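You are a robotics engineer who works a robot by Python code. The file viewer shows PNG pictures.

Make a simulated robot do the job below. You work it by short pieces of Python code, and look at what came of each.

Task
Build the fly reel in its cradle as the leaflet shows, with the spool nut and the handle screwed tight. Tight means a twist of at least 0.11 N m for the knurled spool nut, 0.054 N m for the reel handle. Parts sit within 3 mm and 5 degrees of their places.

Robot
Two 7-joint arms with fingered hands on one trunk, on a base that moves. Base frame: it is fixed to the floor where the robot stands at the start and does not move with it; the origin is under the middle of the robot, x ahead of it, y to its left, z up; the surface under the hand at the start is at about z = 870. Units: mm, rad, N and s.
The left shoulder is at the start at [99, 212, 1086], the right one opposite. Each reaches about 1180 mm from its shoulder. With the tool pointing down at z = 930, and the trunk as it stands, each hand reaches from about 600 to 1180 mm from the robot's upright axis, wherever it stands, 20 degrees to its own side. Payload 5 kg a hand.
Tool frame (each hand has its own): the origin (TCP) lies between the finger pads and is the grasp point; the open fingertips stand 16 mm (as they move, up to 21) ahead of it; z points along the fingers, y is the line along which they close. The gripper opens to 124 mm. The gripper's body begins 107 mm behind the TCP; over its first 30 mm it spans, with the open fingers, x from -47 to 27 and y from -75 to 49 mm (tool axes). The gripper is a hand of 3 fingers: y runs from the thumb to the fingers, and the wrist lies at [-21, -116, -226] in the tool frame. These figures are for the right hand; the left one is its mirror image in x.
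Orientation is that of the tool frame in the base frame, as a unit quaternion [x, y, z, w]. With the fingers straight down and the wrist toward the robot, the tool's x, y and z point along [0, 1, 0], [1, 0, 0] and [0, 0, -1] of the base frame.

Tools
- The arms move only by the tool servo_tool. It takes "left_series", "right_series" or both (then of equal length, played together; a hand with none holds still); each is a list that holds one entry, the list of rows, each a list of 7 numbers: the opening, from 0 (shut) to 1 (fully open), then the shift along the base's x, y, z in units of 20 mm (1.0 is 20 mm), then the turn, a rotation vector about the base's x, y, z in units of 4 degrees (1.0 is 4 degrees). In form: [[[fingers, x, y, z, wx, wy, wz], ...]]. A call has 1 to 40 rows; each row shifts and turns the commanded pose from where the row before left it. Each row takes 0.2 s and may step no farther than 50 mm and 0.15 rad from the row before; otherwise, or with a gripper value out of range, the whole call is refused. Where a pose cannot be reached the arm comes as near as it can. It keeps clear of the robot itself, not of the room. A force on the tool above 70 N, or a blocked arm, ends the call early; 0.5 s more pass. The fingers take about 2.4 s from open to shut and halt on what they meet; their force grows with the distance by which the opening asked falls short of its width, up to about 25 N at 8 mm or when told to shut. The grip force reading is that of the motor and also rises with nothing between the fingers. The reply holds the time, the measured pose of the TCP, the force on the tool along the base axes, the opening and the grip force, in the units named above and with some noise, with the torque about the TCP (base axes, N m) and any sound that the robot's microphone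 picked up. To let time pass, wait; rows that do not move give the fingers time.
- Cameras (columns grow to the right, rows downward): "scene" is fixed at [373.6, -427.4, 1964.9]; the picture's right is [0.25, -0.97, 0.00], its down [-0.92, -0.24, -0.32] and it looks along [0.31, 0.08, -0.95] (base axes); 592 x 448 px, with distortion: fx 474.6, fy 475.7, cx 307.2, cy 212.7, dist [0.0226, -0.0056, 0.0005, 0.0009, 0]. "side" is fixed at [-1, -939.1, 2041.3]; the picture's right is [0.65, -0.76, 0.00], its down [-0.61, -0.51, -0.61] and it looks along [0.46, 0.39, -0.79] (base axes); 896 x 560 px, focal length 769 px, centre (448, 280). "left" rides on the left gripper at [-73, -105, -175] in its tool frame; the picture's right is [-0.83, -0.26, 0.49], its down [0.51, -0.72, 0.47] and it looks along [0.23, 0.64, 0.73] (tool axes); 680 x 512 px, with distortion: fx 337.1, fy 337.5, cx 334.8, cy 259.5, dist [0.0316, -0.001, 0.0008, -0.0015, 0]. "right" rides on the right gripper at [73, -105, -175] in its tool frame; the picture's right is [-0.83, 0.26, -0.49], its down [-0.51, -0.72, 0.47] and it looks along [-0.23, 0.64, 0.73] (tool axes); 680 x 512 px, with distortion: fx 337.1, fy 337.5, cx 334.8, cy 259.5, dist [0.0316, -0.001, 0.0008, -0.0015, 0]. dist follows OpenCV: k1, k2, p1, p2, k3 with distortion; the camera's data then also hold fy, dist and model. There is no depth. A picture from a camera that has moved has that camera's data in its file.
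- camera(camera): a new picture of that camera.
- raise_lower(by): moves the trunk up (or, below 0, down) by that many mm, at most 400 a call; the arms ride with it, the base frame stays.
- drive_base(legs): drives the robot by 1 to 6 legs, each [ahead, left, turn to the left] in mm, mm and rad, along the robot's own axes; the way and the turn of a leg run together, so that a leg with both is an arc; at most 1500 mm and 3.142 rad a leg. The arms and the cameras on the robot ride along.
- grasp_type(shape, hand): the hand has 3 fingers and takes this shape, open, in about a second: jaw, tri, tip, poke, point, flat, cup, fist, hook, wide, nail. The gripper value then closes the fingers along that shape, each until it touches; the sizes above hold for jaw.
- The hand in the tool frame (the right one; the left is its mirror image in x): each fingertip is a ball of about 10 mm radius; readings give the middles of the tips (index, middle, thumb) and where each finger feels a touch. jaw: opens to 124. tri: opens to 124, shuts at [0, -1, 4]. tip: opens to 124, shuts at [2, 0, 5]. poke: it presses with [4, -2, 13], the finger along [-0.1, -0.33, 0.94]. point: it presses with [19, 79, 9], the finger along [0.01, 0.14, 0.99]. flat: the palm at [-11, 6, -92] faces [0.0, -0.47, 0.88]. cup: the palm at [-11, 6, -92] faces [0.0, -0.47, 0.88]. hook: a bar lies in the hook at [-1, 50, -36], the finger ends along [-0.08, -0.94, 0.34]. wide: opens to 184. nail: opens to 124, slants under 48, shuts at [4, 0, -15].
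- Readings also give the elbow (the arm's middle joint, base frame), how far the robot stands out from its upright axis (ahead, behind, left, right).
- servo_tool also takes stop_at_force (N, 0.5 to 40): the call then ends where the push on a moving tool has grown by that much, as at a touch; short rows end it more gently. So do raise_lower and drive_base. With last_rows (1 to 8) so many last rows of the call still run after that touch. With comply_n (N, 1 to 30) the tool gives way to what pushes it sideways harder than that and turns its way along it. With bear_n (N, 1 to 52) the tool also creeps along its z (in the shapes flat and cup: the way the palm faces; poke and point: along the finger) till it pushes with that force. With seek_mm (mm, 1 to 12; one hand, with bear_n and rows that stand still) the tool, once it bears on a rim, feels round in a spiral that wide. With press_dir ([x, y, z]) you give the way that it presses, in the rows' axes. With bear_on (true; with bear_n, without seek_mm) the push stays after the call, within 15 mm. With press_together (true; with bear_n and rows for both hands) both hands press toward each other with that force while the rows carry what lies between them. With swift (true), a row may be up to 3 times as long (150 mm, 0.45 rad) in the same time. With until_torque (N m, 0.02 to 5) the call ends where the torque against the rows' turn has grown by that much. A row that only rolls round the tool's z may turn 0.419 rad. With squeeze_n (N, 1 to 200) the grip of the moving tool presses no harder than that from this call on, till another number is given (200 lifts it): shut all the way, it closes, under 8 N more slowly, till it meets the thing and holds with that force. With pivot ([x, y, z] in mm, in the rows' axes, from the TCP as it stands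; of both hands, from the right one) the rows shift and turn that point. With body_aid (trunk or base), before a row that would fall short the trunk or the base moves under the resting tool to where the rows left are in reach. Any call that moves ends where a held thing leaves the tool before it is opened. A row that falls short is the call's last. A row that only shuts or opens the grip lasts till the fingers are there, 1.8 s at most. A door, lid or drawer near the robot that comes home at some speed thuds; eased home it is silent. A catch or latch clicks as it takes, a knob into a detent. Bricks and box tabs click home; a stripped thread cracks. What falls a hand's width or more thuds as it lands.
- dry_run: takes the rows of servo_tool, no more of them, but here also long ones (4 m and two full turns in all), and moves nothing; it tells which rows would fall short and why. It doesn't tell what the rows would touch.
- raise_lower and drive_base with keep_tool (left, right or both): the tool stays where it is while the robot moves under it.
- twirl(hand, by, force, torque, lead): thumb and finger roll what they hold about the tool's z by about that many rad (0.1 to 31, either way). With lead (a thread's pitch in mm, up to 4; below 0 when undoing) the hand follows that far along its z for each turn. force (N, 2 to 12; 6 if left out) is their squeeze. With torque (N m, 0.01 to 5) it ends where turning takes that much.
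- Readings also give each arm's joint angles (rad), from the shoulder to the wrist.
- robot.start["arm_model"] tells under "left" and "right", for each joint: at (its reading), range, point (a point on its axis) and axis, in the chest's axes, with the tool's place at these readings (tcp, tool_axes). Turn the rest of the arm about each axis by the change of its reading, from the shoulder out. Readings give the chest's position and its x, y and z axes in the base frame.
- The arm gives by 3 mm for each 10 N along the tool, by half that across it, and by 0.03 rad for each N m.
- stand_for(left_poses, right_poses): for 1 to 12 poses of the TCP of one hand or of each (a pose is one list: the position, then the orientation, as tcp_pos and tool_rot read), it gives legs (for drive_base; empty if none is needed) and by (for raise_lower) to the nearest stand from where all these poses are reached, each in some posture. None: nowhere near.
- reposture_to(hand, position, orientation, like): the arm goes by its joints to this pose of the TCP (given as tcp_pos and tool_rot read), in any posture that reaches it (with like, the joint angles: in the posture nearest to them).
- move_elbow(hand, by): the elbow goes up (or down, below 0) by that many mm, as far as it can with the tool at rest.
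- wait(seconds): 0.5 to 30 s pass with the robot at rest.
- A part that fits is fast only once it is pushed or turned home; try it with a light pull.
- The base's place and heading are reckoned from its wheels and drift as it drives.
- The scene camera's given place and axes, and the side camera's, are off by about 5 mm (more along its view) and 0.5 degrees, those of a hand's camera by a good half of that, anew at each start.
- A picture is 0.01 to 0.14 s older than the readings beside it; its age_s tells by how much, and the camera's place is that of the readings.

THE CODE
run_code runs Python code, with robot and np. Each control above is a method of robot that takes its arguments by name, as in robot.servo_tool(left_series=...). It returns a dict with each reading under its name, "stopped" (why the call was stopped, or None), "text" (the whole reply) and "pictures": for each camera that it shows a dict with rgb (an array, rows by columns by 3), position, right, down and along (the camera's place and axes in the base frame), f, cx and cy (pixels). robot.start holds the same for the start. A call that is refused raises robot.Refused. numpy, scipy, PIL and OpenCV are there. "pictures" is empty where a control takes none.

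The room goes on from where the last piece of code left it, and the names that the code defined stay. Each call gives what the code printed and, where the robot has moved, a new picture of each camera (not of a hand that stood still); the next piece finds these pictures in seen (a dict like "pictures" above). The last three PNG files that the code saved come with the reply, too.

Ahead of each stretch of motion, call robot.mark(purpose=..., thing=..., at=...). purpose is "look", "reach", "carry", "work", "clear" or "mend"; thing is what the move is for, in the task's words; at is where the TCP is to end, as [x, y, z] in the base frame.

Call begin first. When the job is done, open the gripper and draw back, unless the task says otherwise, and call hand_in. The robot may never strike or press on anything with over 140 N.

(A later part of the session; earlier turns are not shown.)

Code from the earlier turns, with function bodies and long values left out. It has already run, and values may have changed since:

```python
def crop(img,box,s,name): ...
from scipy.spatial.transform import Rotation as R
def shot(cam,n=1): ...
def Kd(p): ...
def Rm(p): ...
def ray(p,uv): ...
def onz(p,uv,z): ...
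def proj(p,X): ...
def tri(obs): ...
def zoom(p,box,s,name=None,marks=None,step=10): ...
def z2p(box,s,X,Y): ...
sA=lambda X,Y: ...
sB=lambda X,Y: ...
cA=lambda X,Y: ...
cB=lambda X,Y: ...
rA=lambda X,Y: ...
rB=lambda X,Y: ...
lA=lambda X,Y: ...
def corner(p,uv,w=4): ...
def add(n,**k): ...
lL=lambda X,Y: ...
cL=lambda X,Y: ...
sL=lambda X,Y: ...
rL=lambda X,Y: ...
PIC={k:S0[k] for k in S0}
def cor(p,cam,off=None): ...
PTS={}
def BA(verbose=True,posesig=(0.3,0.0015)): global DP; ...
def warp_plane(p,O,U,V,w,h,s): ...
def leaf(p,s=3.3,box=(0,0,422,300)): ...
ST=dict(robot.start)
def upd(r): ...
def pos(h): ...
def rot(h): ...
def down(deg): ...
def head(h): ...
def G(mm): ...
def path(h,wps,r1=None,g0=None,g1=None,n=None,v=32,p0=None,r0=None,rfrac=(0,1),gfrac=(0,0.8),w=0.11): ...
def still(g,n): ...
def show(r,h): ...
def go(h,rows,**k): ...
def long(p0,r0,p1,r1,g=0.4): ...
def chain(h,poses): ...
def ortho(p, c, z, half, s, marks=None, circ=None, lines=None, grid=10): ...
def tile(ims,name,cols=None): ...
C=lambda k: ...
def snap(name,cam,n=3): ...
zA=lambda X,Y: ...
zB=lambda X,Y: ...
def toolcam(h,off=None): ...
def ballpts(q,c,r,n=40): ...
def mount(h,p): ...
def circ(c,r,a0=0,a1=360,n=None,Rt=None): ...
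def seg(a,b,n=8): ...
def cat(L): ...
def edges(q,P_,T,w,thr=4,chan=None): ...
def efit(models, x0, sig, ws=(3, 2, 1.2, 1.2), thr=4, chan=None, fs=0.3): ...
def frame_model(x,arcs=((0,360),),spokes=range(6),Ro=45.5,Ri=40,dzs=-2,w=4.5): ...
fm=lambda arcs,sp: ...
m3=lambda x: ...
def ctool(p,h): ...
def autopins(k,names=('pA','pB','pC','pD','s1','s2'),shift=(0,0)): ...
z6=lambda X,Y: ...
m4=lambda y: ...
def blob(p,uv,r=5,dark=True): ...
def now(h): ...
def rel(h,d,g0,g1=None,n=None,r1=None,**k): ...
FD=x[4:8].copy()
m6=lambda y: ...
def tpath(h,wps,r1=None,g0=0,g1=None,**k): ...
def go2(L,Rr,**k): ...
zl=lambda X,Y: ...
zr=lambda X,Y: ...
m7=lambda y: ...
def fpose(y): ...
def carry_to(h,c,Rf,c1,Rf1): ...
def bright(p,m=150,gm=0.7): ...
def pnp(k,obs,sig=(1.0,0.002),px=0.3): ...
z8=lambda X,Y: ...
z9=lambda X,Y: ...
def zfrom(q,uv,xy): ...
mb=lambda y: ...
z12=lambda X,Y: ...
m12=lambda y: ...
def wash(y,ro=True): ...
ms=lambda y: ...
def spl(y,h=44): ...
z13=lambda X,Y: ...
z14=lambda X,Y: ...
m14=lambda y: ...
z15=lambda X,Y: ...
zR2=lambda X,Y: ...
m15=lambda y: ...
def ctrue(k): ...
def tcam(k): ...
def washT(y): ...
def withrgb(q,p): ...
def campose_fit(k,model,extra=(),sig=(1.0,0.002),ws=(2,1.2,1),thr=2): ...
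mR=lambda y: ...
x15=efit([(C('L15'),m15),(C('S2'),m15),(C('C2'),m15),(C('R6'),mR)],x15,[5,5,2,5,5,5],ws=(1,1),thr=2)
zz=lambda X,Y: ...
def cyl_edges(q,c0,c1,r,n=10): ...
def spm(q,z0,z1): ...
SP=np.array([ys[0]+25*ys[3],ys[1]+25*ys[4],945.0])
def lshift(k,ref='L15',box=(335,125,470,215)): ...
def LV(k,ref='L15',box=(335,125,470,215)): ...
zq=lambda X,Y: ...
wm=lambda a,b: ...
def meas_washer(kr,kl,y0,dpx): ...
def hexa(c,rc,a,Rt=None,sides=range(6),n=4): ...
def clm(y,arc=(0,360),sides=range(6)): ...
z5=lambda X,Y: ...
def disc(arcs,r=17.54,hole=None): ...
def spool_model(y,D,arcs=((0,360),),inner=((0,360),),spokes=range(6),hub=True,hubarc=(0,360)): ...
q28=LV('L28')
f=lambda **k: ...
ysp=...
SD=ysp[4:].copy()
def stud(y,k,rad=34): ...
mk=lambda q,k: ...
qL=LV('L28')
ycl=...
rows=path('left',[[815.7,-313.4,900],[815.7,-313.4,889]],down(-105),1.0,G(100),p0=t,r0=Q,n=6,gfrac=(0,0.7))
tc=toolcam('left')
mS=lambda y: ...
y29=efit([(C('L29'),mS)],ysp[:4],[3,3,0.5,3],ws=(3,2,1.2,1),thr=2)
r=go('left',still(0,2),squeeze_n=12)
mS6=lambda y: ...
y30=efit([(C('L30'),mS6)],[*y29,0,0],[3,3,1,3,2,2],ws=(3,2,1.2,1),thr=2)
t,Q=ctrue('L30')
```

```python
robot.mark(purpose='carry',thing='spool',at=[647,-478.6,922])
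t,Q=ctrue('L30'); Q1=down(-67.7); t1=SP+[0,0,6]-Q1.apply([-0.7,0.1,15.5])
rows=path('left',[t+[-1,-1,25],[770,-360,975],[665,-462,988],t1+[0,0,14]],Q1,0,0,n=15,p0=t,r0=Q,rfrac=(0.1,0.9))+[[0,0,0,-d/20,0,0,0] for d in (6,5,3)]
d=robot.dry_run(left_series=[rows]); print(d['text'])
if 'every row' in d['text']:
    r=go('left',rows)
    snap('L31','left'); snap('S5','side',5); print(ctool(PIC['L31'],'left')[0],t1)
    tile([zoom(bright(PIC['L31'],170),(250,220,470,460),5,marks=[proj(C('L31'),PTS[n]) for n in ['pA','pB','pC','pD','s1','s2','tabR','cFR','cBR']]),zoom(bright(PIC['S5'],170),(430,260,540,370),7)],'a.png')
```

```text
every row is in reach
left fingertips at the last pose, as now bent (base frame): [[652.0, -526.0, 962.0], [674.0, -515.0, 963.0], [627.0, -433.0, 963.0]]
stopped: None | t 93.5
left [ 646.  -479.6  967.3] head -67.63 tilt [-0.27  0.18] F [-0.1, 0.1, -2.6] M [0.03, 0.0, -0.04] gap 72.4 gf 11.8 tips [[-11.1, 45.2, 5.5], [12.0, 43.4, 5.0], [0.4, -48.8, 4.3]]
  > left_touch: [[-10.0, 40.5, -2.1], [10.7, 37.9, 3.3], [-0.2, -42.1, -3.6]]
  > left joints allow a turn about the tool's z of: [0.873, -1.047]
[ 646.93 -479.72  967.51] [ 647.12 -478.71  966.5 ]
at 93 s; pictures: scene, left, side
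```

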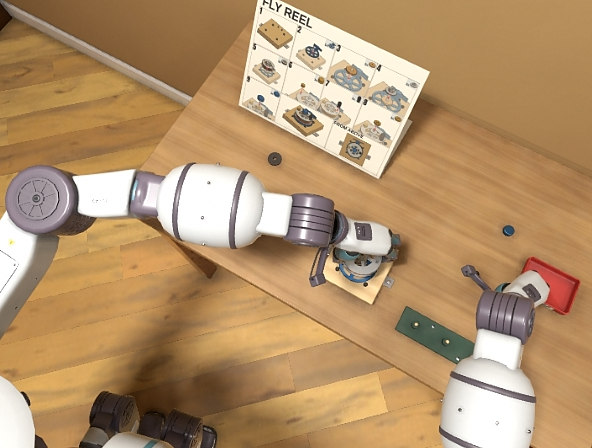

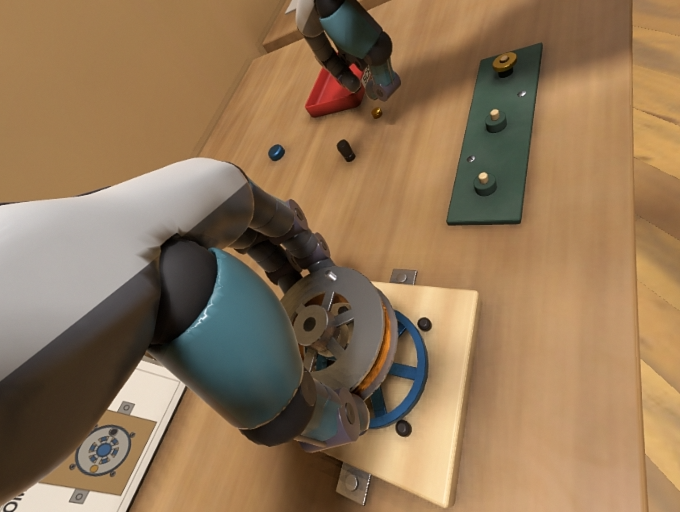

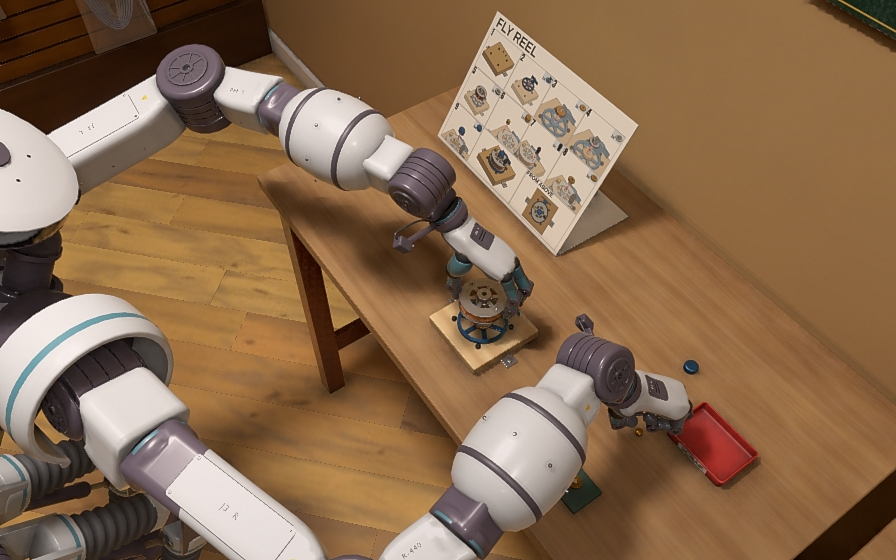

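```python
L31=PIC['L31']
o=[('pD',blob(L31,(424,324.5),9)),('pC',blob(L31,(403,428.5),10)),('cap',blob(L31,(277,152),12)),('scr1',(471.6,159.3)),('tabR',(402.7,277.6)),('tabL',(351.5,484.3))]
print([(n,np.round(proj(C('L31'),PTS[n])[0]-u,1)) for n,u in o])
mF=lambda y:frame_model(list(y[:6]),[(110,215)],[3],*FD)
campose_fit('L31',mF(x15),o[:3],ws=(3,2,1.2,1))
t,Q=ctrue('L31'); c0=t+Q.apply([-0.7,0.1,-4.3])
mS6=lambda y:spool_model(list(y[:6]),SD,arcs=[(95,290)],spokes=[2,3])
mSs=lambda y:spool_model(list(y[:6]),SD,arcs=[(-150,-75),(-30,80)],spokes=[0,1,2,3,4,5])
y31=efit([(C('L31'),mS6)],[*c0,75,0,0],[3,3,1,3,2,2],ws=(3,2,1.2,1),thr=1.5)
y31b=efit([(C('L31'),mS6),(withrgb(C('side'),PIC['S5']),mSs)],y31,[3,3,2,3,2,2],ws=(1.5,1.2,1),thr=1.5)
print(t,Q.inv().apply(y31b[:3]-t))
zoom(bright(PIC['L31'],170),(260,240,460,450),5,'a.png',marks=[proj(C('L31'),mS6(y31b)[0]),proj(C('L31'),mF(x15)[0])]+[proj(C('L31'),PTS[n]) for n in ['pC','pD','tabR']])
zoom(bright(PIC['S5'],170),(440,260,530,360),9,'b.png',marks=[proj(C('side'),mSs(y31b)[0])])
```

```text
[('pD', array([ 0.6, -0.4])), ('pC', array([2.9, 2.4])), ('cap', array([-0.4, -0.4])), ('scr1', array([-0.2, -1.3])), ('tabR', array([-0.8, -0.2])), ('tabL', array([2. , 0.5]))]
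L31 dp [ 1.86 -0.51 -1.42] [ 0.02 -0.07 -0.43] med 0.24846771059350561
fit [ 642.27 -478.05  976.58   76.25    1.63    1.94] +- [0.3  0.24 0.45 0.33 0.29 0.24] n 93 med|r| 0.20
fit [ 643.83 -479.06  974.58   75.51    1.24    1.52] +- [0.12 0.09 0.16 0.32 0.23 0.24] n 239 med|r| 0.42
[ 644.5  -479.62  967.86] [-0.45 -0.81 -6.71]
at 93 s; pictures: a.png, b.png
```

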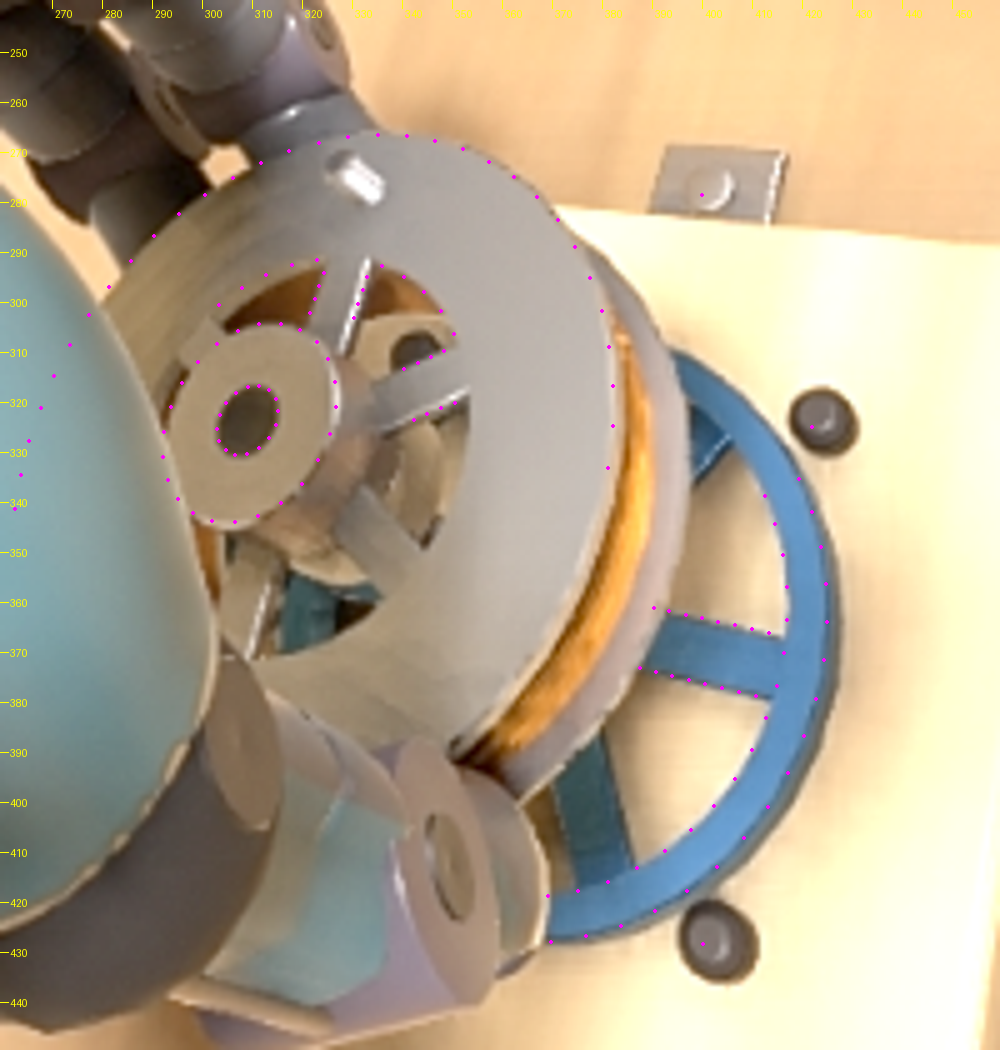

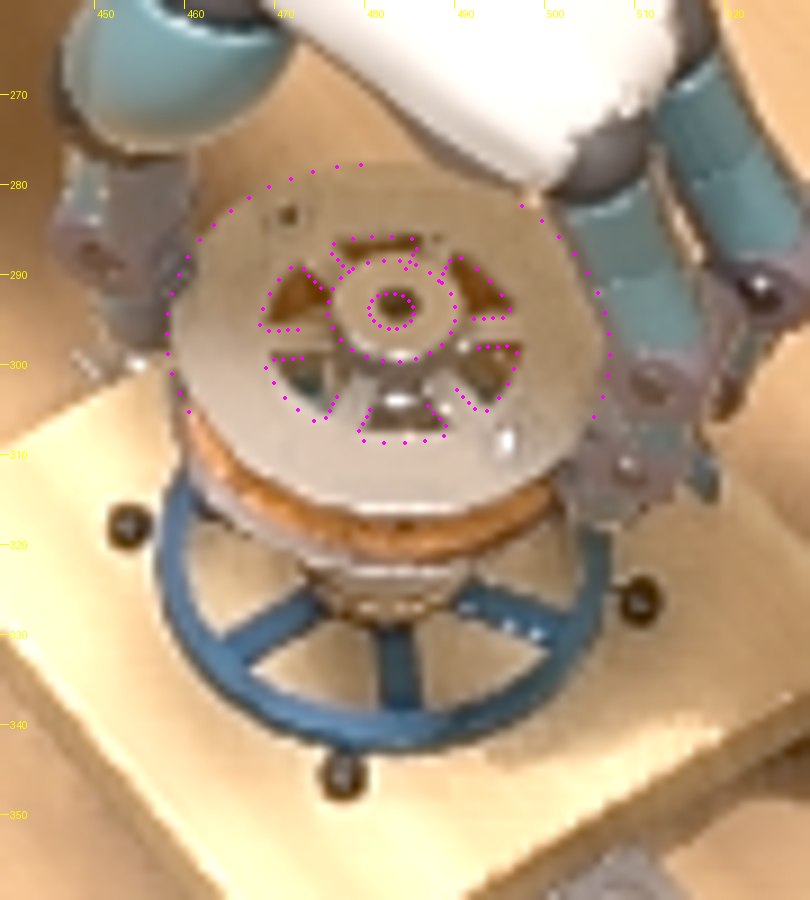

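```python
zk=lambda X,Y:z2p((260,240),5,X,Y)
o=[('pD',zk(824,422)),('pC',zk(718,941)),o[2],('tabR',zk(711,189)),('nutpeg',(504.5,56.5))]
DP['L31']=np.zeros(6); pnp('L31',o[:4])
campose_fit('L31',mF(x15),o[:4],ws=(1.2,1))
t,Q=ctrue('L31'); c0=t+Q.apply([-0.5,-0.5,-5.5])
mS6=lambda y:spool_model(list(y[:6]),SD,arcs=[(175,305)],spokes=[2,3,1])
y31=efit([(C('L31'),mS6)],[*c0,75.5,1,1],[3,3,1,3,2,2],ws=(2,1.2,1),thr=1.5)
y31b=efit([(C('L31'),mS6),(withrgb(C('side'),PIC['S5']),mSs)],y31,[3,3,2,3,2,2],ws=(1.5,1.2,1),thr=1.5)
print(t,Q.inv().apply(y31b[:3]-t))
zoom(bright(PIC['L31'],170),(260,240,460,450),5,'a.png',marks=[proj(C('L31'),mS6(y31b)[0]),proj(C('L31'),mF(x15)[0])]+[proj(C('L31'),PTS[n]) for n in ['pC','pD','tabR']])
zoom(bright(PIC['S5'],170),(440,260,530,360),9,'b.png',marks=[proj(C('side'),mSs(y31b)[0])]+[proj(C('side'),PTS[n]) for n in ['pC','pD','pB']])
```

```text
L31 dp [ 0.61  0.16 -0.53] [ 0.04 -0.08 -0.08] res [-0.  -0.   0.2 -0.  -0.1 -0.2 -0.1  0.2]
L31 dp [ 0.51 -0.42 -0.51] [ 0.01 -0.06 -0.14] med 0.8800187198357557
fit [ 644.94 -478.99  975.22   75.64    1.29    2.09] +- [0.42 0.32 0.64 0.31 0.33 0.34] n 93 med|r| 0.19
fit [ 645.15 -479.13  974.93   75.42    1.07    2.37] +- [0.09 0.06 0.12 0.2  0.19 0.23] n 238 med|r| 0.21
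[ 646.26 -479.86  967.89] [-0.78 -1.14 -7.03]
at 93 s; pictures: a.png, b.png
```

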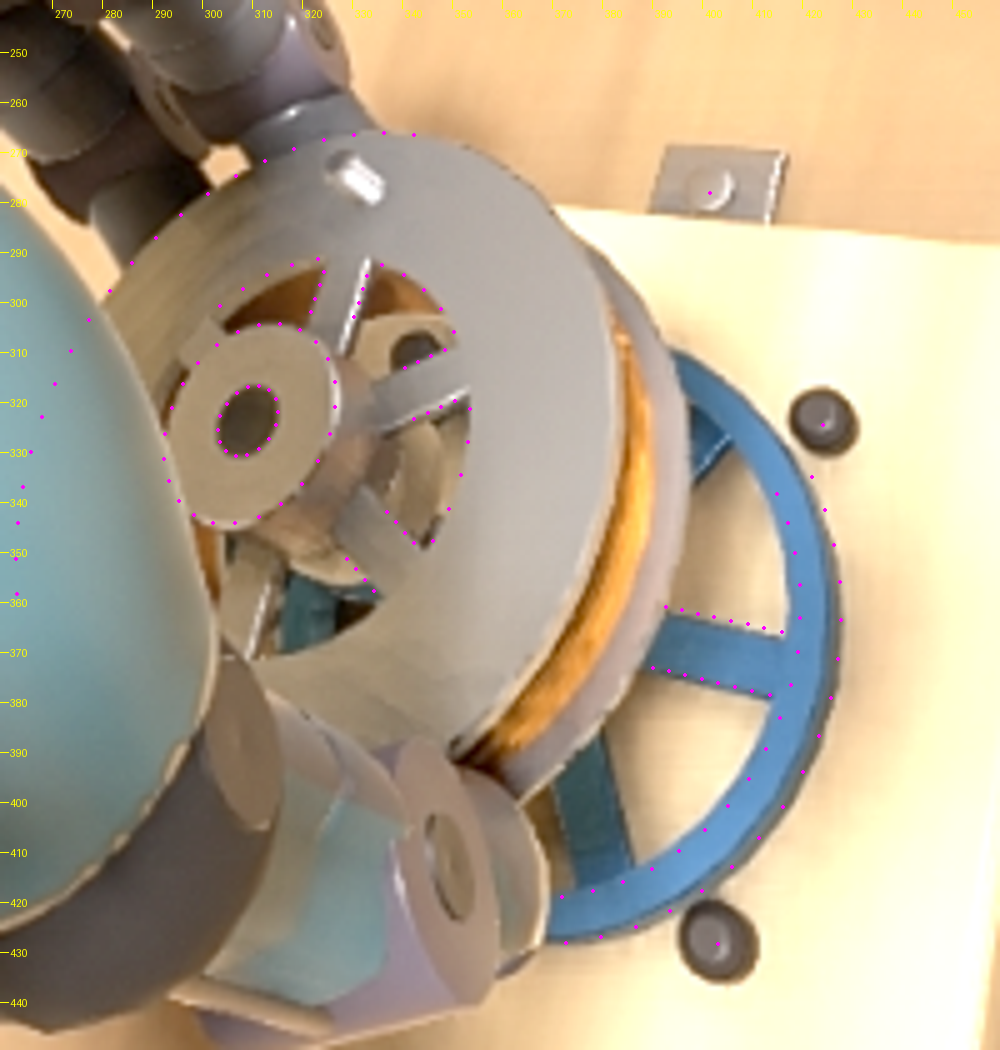

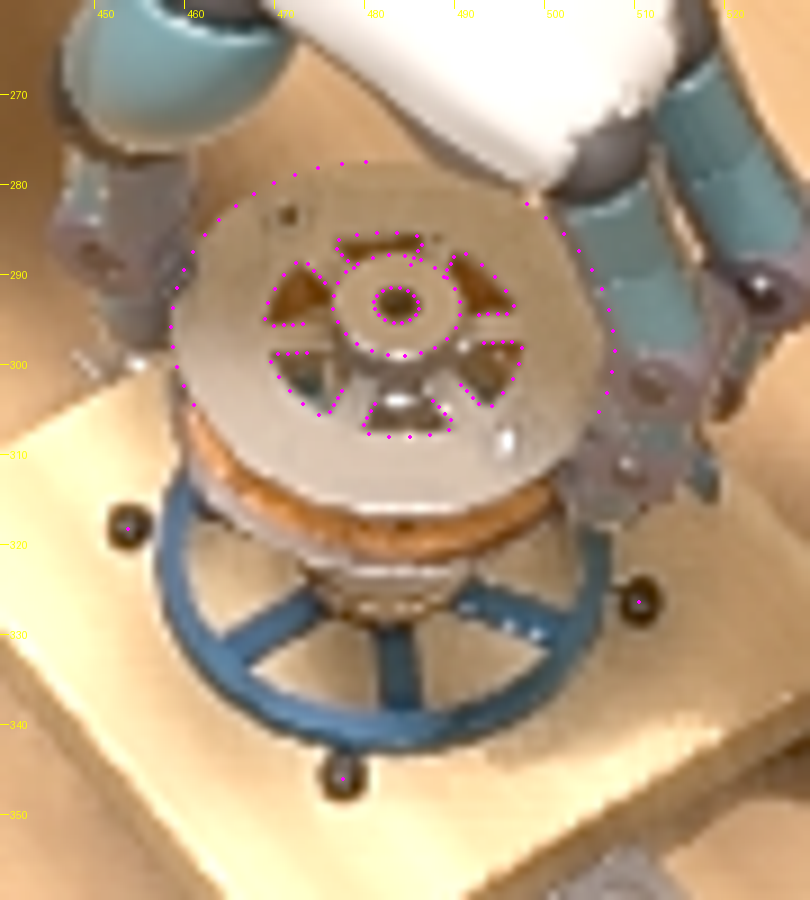

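```python
DP['L31']=np.zeros(6); pnp('L31',o[:4])
mS5=lambda y:frame_model(list(y[:6]),[(130,300)],[3,4,5],*FD)
xa=efit([(C('L31'),mF)],x15+[1,0,0,0,0,0],[2,2,2,2,2,2],ws=(2,1.5,1,1),thr=2)
xb=efit([(LV('L28'),m15),(withrgb(C('side'),PIC['S4']),m15),(withrgb(C('scene'),PIC['C4']),m15)],x15,[2,2,2,2,2,2],ws=(1.5,1,1),thr=2)
xc=efit([(C('L31'),mF),(LV('L28'),m15),(withrgb(C('side'),PIC['S4']),m15),(withrgb(C('scene'),PIC['C4']),m15)],xa,[2,2,2,2,2,2],ws=(1.5,1,1),thr=2)
xd=efit([(C('L31'),mF),(withrgb(C('side'),PIC['S5']),mS5)],xa,[2,2,2,2,2,2],ws=(1.5,1,1),thr=2)
print(x15,FD)
zoom(bright(PIC['L31'],170),(360,300,440,440),8,'a.png',marks=[proj(C('L31'),mF(xa)[0])])
zoom(bright(PIC['L29'],200),(290,0,450,130),8,'b.png')
```

```text
L31 dp [ 0.61  0.16 -0.53] [ 0.04 -0.08 -0.08] res [-0.  -0.   0.2 -0.  -0.1 -0.2 -0.1  0.2]
fit [ 647.94 -478.56  899.14  -15.45    0.29    1.27] +- [0.45 0.32 1.65 0.61 1.08 1.7 ] n 47 med|r| 0.22
fit [ 646.92 -478.63  899.41  -14.97    0.47   -0.26] +- [0.06 0.06 0.06 0.12 0.1  0.11] n 550 med|r| 0.22
fit [ 647.08 -478.58  899.46  -15.2     0.54   -0.07] +- [0.06 0.05 0.05 0.11 0.09 0.11] n 597 med|r| 0.22
fit [ 648.02 -478.76  898.49  -15.77   -0.53    1.7 ] +- [0.12 0.13 0.36 0.37 0.71 0.55] n 145 med|r| 0.23
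[ 646.17 -478.86  899.16  -14.07    0.11   -0.45] [45.93 40.22 -4.23  4.5 ]
at 93 s; pictures: a.png, b.png
```

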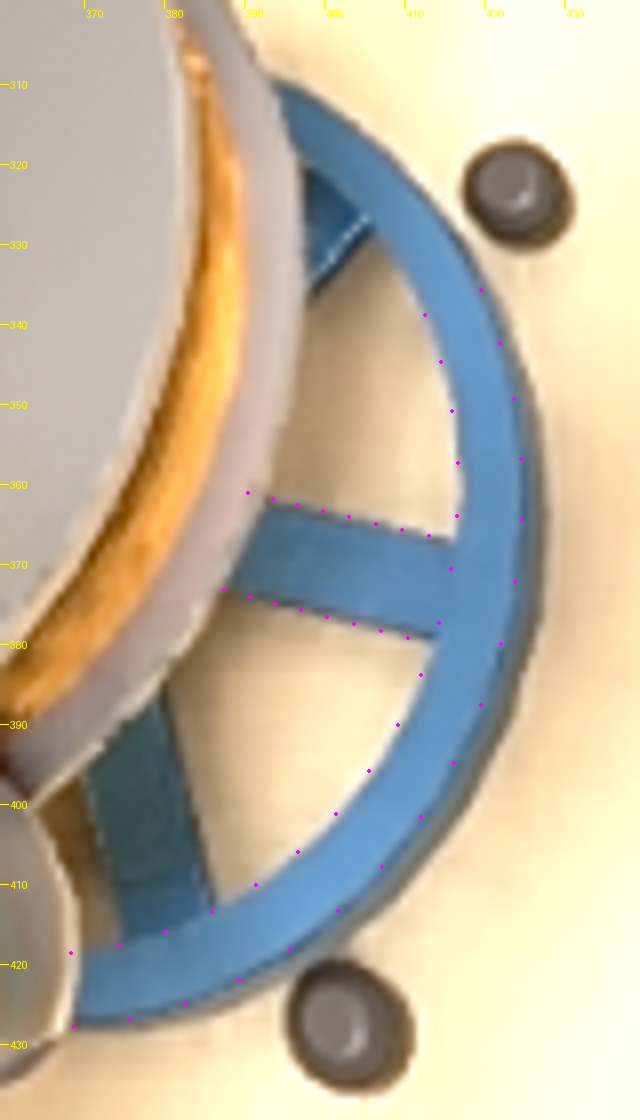

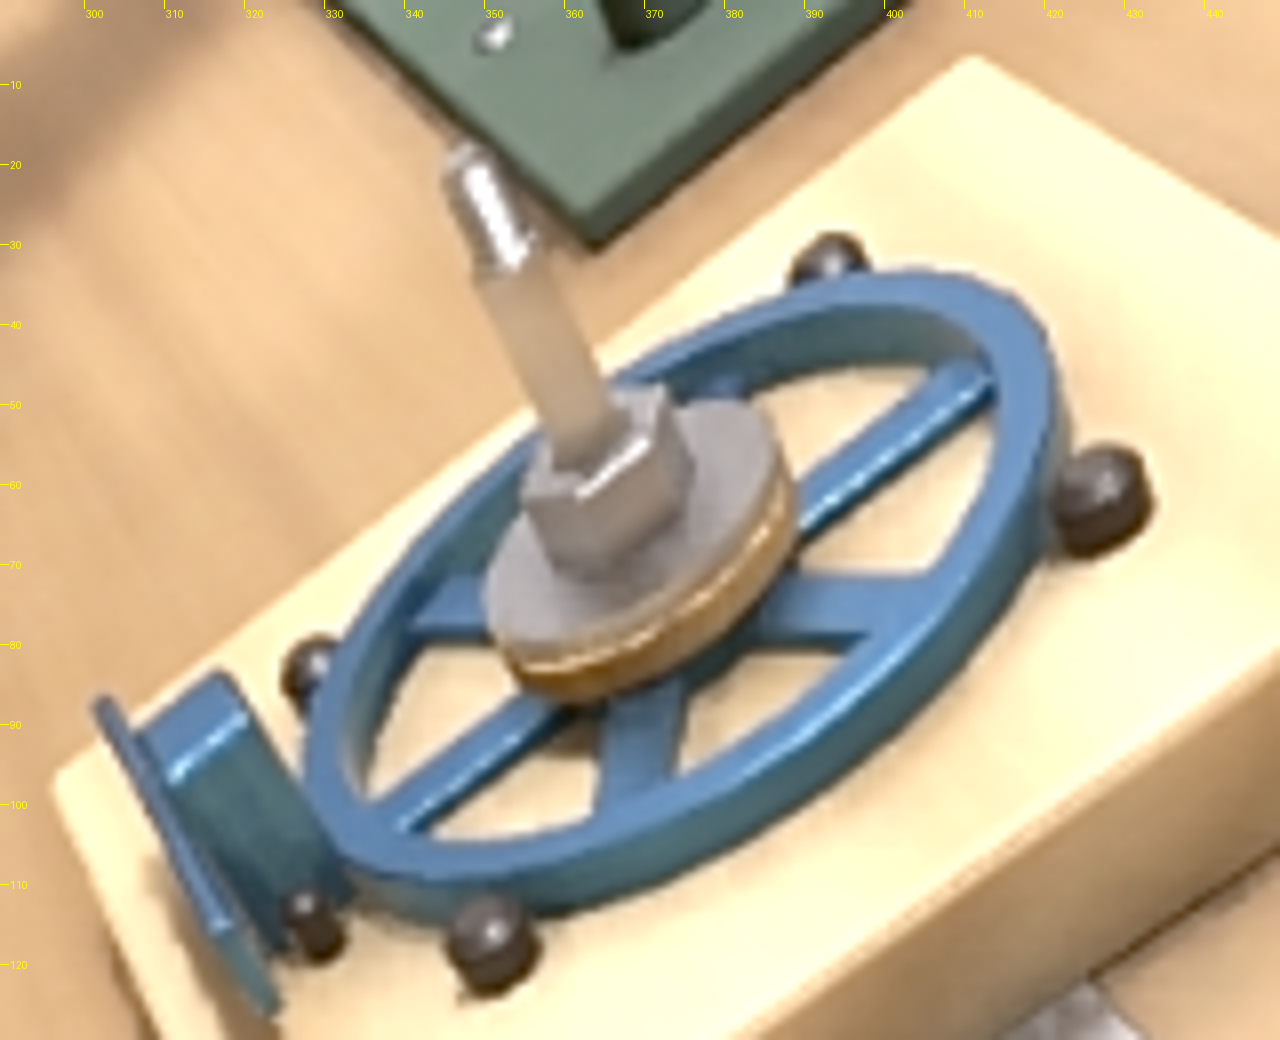

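```python
x15=xc.copy(); x15[:2]=[647.4,-478.65]; SP=np.array([647.4,-478.7,945])
c,Rf=fpose(y31b); t,Q=ctrue('L31')
D=R.from_euler('z',75.2,degrees=True)*Rf.inv()
t1=np.array([*SP[:2],969.5])+D.apply(t-c)
rows=path('left',[t1],D*Q,0,0,p0=t,r0=Q,n=3)+[[0,0,0,-2.5/20,0,0,0]]*2
r=go('left',rows)
snap('L32','left'); snap('S6','side',5)
def spool_meas(k,ks,y0,dz):
    q=C(k)
    o=[(n,proj(q,PTS[n])[0]) for n in ['pD','pC']]
    campose_fit(k,cat([mF(x15),pinm('pD',q),pinm('pC',q)]),[('cap',blob(PIC[k],proj(q,PTS['cap'])[0],12))],ws=(3,2,1.2,1))
    y=efit([(C(k),mS6),(withrgb(C('side'),PIC[ks]),mSs)],y0,[3,3,2,3,2,2],ws=(2,1.5,1.2,1),thr=1.5)
    tile([zoom(bright(PIC[k],170),(260,240,460,450),4.5,marks=[proj(C(k),mS6(y)[0]),proj(C(k),mF(x15)[0]),proj(C(k),pinm('pD',q)[0]),proj(C(k),pinm('pC',q)[0])]),zoom(bright(PIC[ks],170),(440,260,530,360),8,marks=[proj(C('side'),mSs(y)[0])])],'a.png')
    return y
def pinm(n,q):
    c=PTS[n].copy(); c[2]=891.4; v=q['position']-c; a=np.degrees(np.arctan2(v[1],v[0]))
    return cat([circ(c,5.0,a-80,a+80,n=10),circ(c+[0,0,5],5.0,a+95,a+130,n=3),circ(c+[0,0,5],5.0,a-130,a-95,n=3)])
DP['L32']=DP['L31'].copy()
y32=spool_meas('L32','S6',[*SP[:2],964.5,75.2,0,0],0)
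```

```text
stopped: None | t 94.9
left [ 648.3 -478.1  955.9] head -67.40 tilt [ 2.07 -0.99] F [-0.2, 0.2, -0.5] M [-0.01, 0.01, 0.02] gap 72.4 gf 12.3 tips [[-11.1, 45.2, 5.5], [12.0, 43.4, 5.0], [0.4, -48.8, 4.3]]
  > left_touch: [[-10.9, 41.0, -2.6], [12.0, 38.5, 2.6], [0.4, -43.6, -4.5]]
  > left joints allow a turn about the tool's z of: [1.047, -1.047]
L32 dp [ 1.14 -0.33 -0.42] [ 0.06 -0.09 -0.06] med 0.26905100144896954
fit [ 647.28 -478.06  963.05   75.45   -0.42   -0.07] +- [0.11 0.07 0.14 0.22 0.2  0.25] n 240 med|r| 0.28
at 95 s; pictures: scene, left, side, a.png
```

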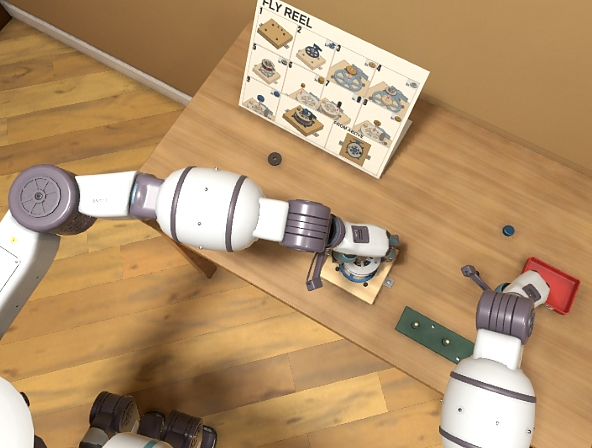

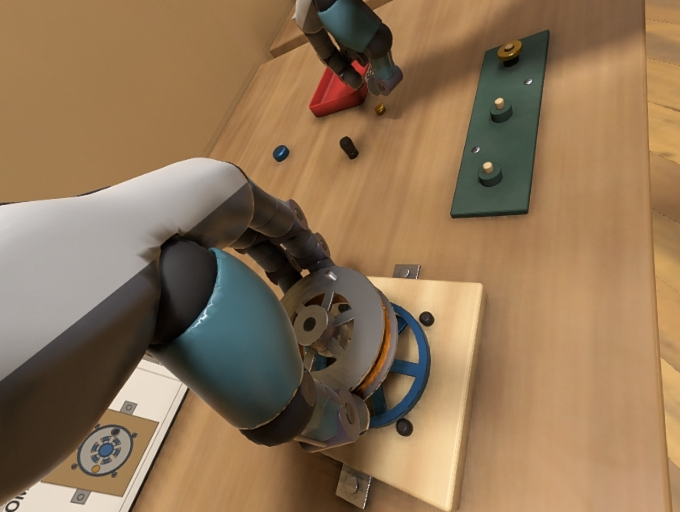

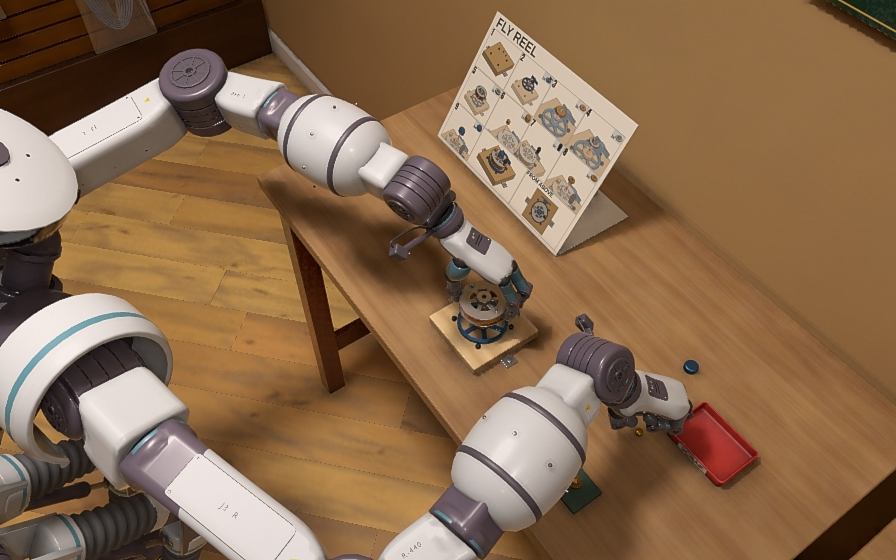

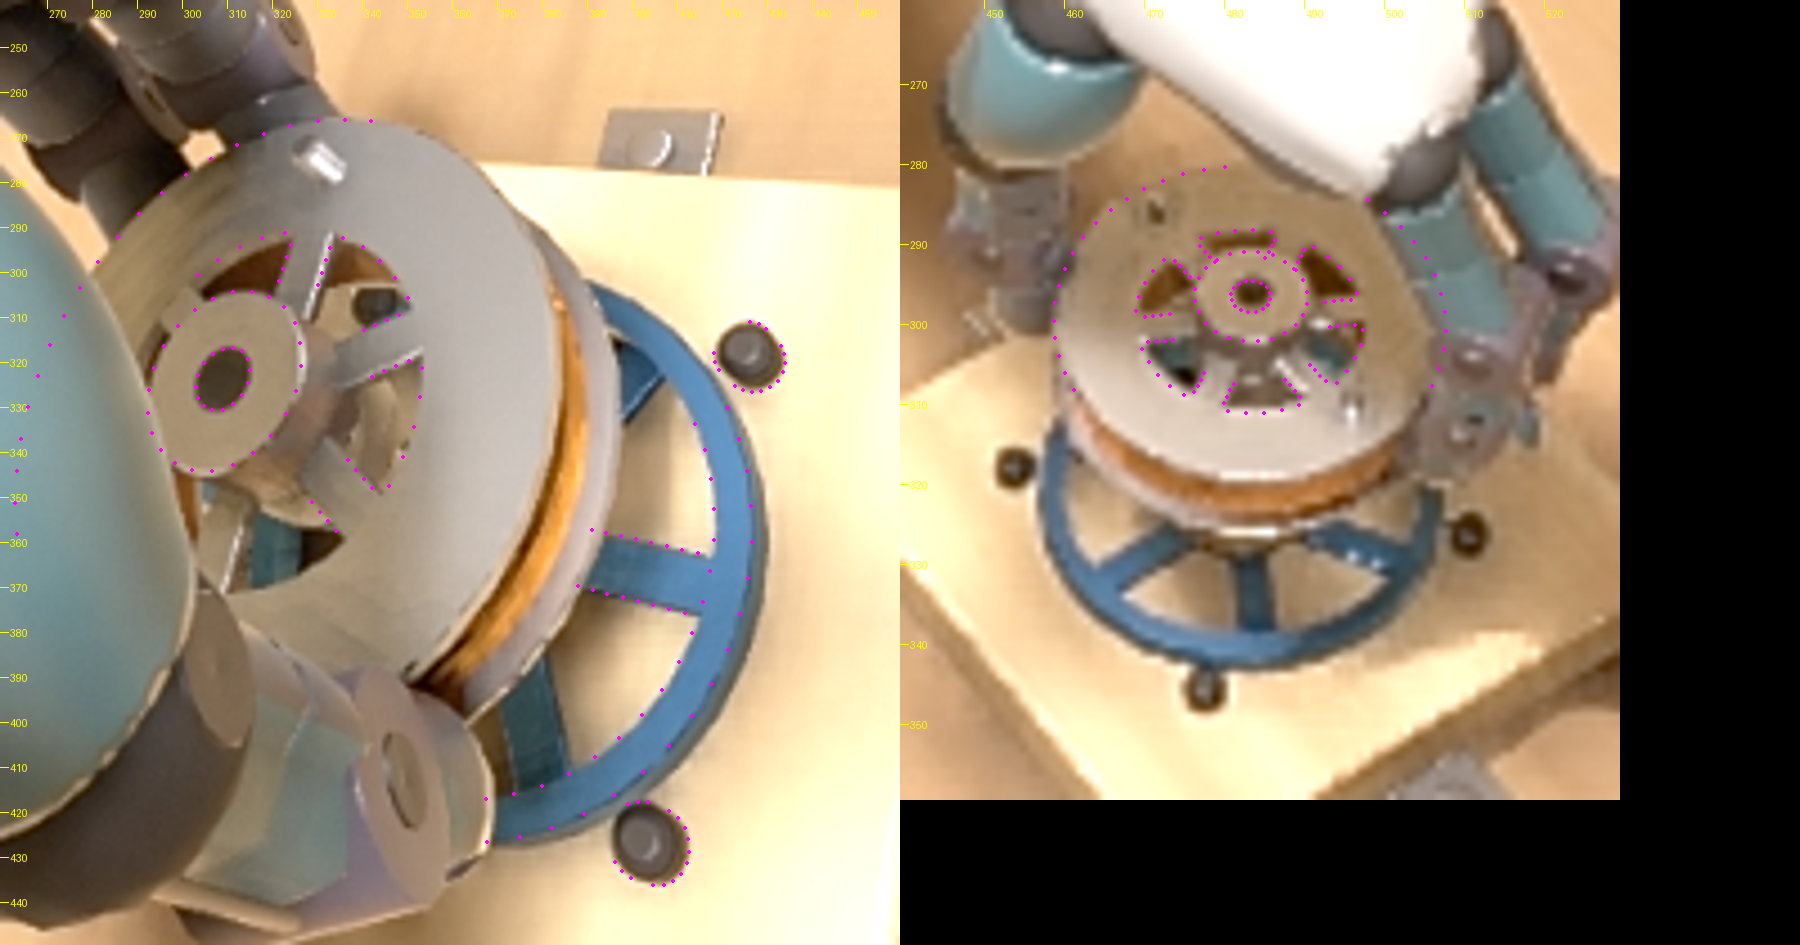

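```python
r=go('left',[[0,0,-0.5/20,-2.5/20,0,0,0]]+[[0,0,0,-3/20,0,0,0]]*8+[[0,0,0,-2/20,0,0,0]]*7,stop_at_force=4)
snap('L33','left'); snap('S7','side',5); t33=ctool(PIC['L33'],'left')[0]; print(t33)
DP['L33']=DP['L32']*0.5
y33=spool_meas('L33','S7',[*SP[:2],t33[2]+7,75.2,0,0],0)
```

```text
stopped: None | t 98.5
left [ 648.  -480.5  915.4] head -67.54 tilt [ 2.07 -0.99] F [0.1, -0.6, -0.2] M [0.02, -0.01, 0.0] gap 70.5 gf 12.2 tips [[-11.1, 45.2, 5.5], [12.0, 43.4, 5.0], [-0.3, -49.5, 2.8]]
  > left_touch: [[-11.4, 41.3, -1.7], [11.5, 38.3, 2.5], [-1.6, -42.9, -4.1]]
  > left joints allow a turn about the tool's z of: [1.047, -1.047]
[ 649.58 -479.98  916.67]
L33 dp [0.9  0.42 0.12] [-0.02 -0.06 -0.04] med 0.5595772934606034
fit [ 647.35 -478.98  923.37   75.98   -0.15    0.26] +- [0.11 0.07 0.14 0.21 0.21 0.19] n 233 med|r| 0.28
at 98 s; pictures: scene, left, side, a.png
```

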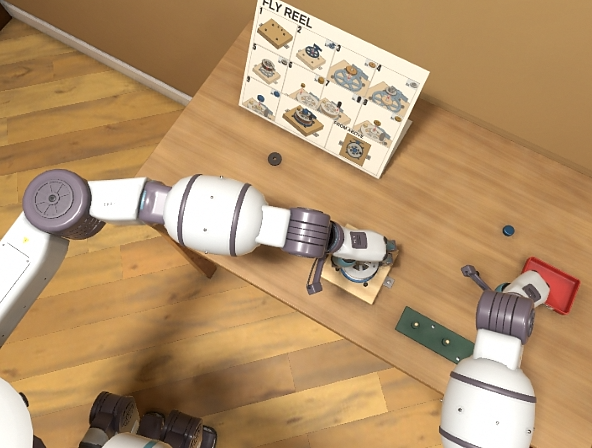

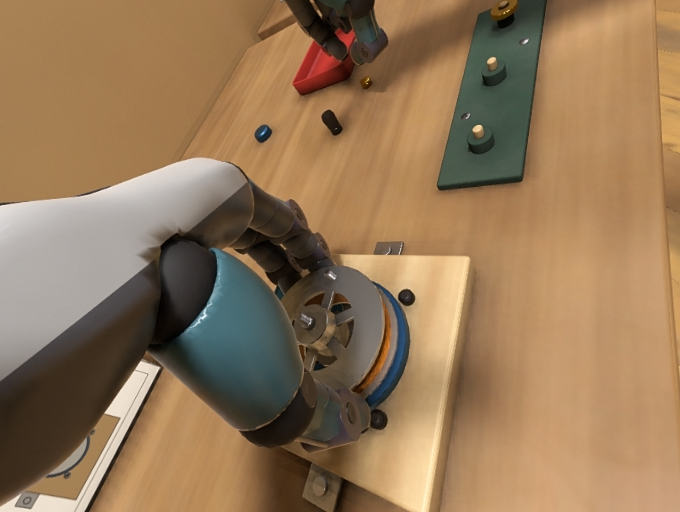

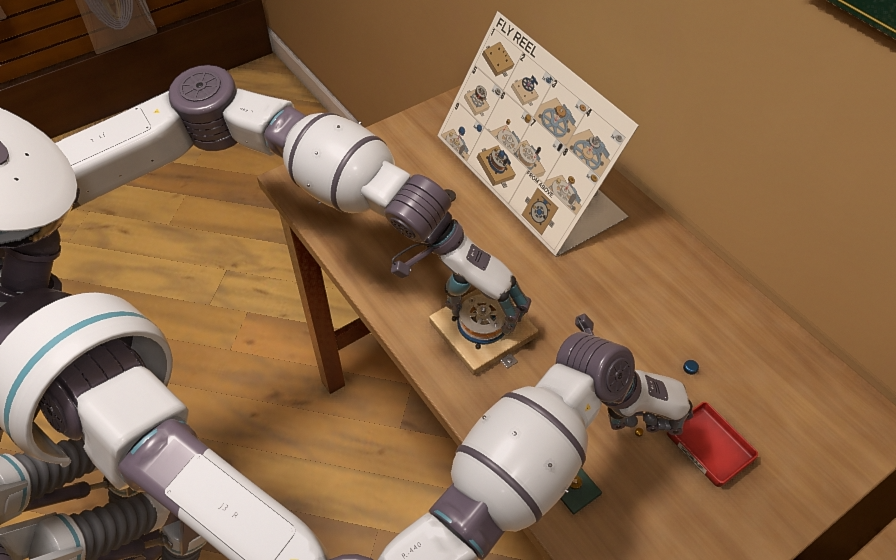

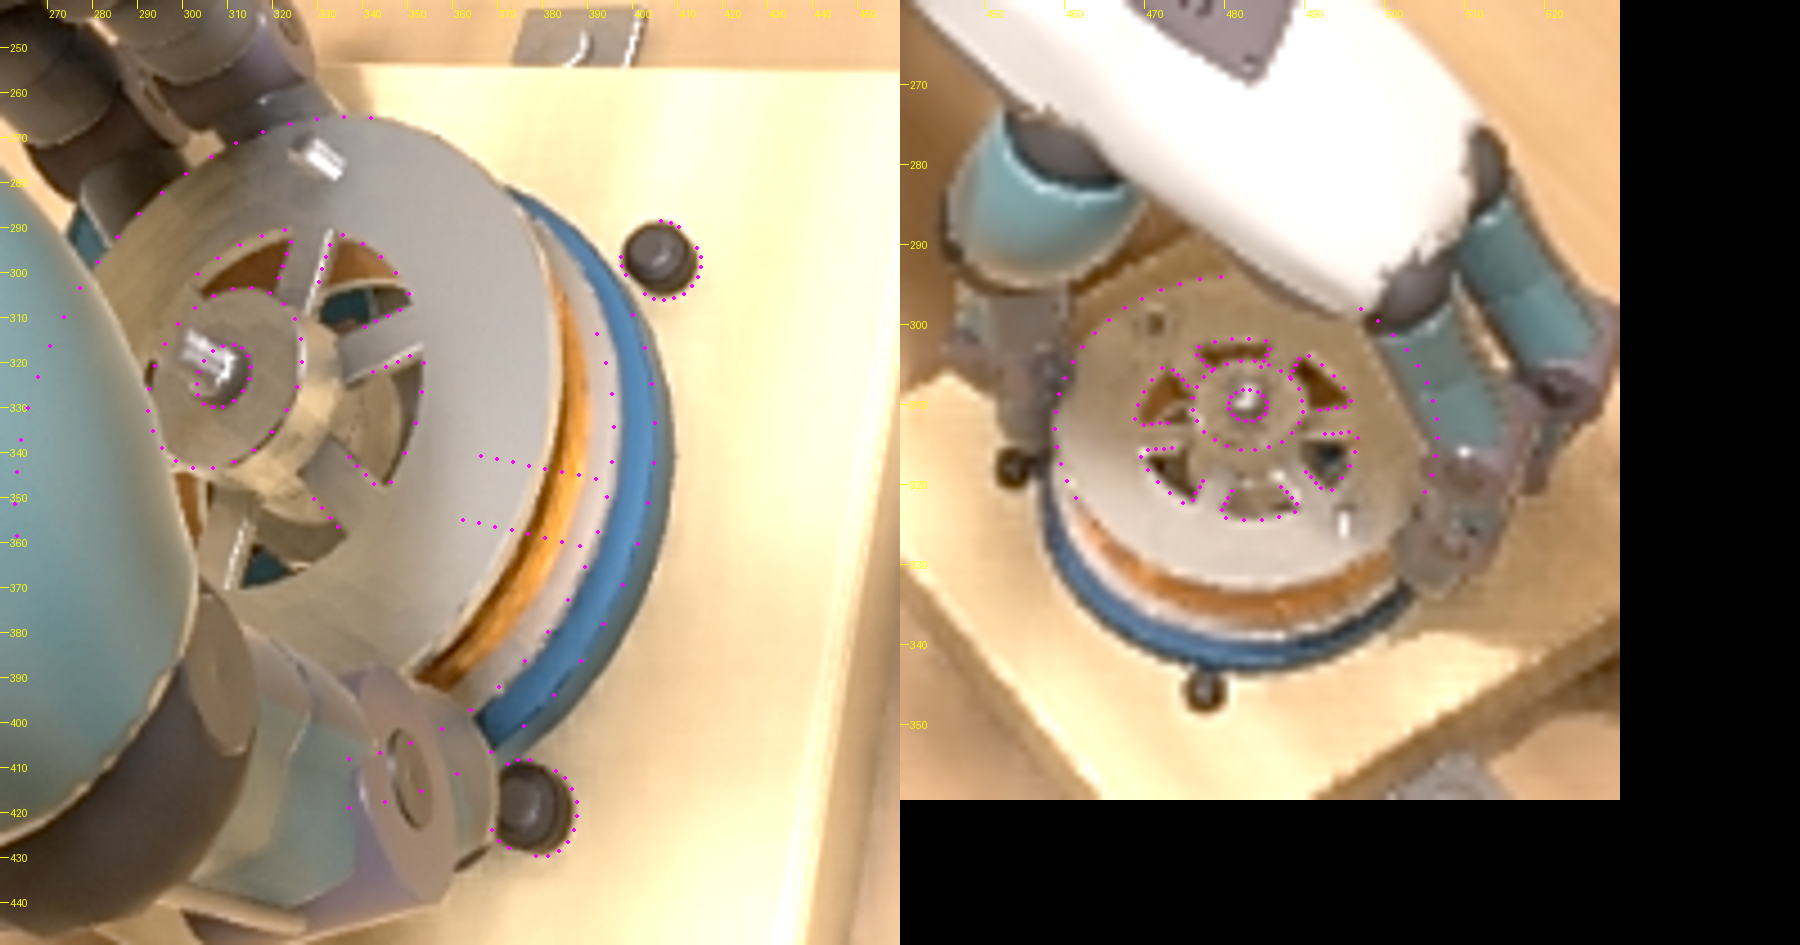

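```python
r=go('left',[[0,0,0,-1/20,0,0,0]]*5,stop_at_force=3)
r=go('left',still(0,5),bear_n=5,press_dir=[0,0,-1])
snap('L34','left'); snap('S8','side',5); t34=ctool(PIC['L34'],'left')[0]; print(t34)
DP['L34']=DP['L33']*0.5
mF=lambda y:cat([circ(y[:3],FD[0],120,235),circ(np.array(y[:3])-[0,0,8],FD[0],125,215)])
y34=spool_meas('L34','S8',[*SP[:2],t34[2]+7,75.9,0,0],0)
```

```text
stopped: stopped in row 5 (left hand): the force on the tool changed by as much as was asked; the commanded pose now lies on the row's line, as far along as the tool got | t 99.9
left [ 648.7 -479.   914. ] head -67.54 tilt [ 2.07 -0.99] F [0.1, 1.2, 0.0] M [-0.01, -0.03, 0.0] gap 69.7 gf 12.0 tips [[-12.9, 45.3, 5.7], [12.0, 43.4, 5.0], [0.0, -48.5, 3.2]]
  > left_touch: [[-10.9, 41.6, -1.5], [10.6, 39.0, 5.0], [0.2, -42.5, -3.6]]
  > left joints allow a turn about the tool's z of: [1.047, -1.047]
  > stopped in row 5 (left hand): the force on the tool changed by as much as was asked; the commanded pose now lies on the row's line, as far along as the tool got
stopped: None | t 101.1
left [ 648.7 -479.1  913.7] head -67.65 tilt [ 2.29 -0.95] F [0.9, 0.5, 6.0] M [-0.02, -0.09, -0.04] gap 69.7 gf 12.0 tips [[-12.2, 45.4, 4.7], [11.4, 42.2, 4.7], [0.0, -48.5, 3.2]]
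  > left_mean force: [0.24, 0.39, 3.14]
  > left_touch: [[-11.0, 41.1, -2.5], [10.1, 39.8, 8.5], [-0.2, -44.4, -0.5]]
  > right_mean force: [-0.08, 0.08, 0.0]
  > left joints allow a turn about the tool's z of: [1.047, -1.047]
[ 649.8  -480.56  914.66]
L34 dp [ 1.29  1.32 -0.39] [ 0.   -0.02 -0.06] med 0.3665726040979322
fit [ 647.31 -478.45  921.36   75.32    0.45   -0.27] +- [0.11 0.08 0.16 0.25 0.28 0.23] n 234 med|r| 0.38
at 101 s; pictures: scene, side, a.png
```

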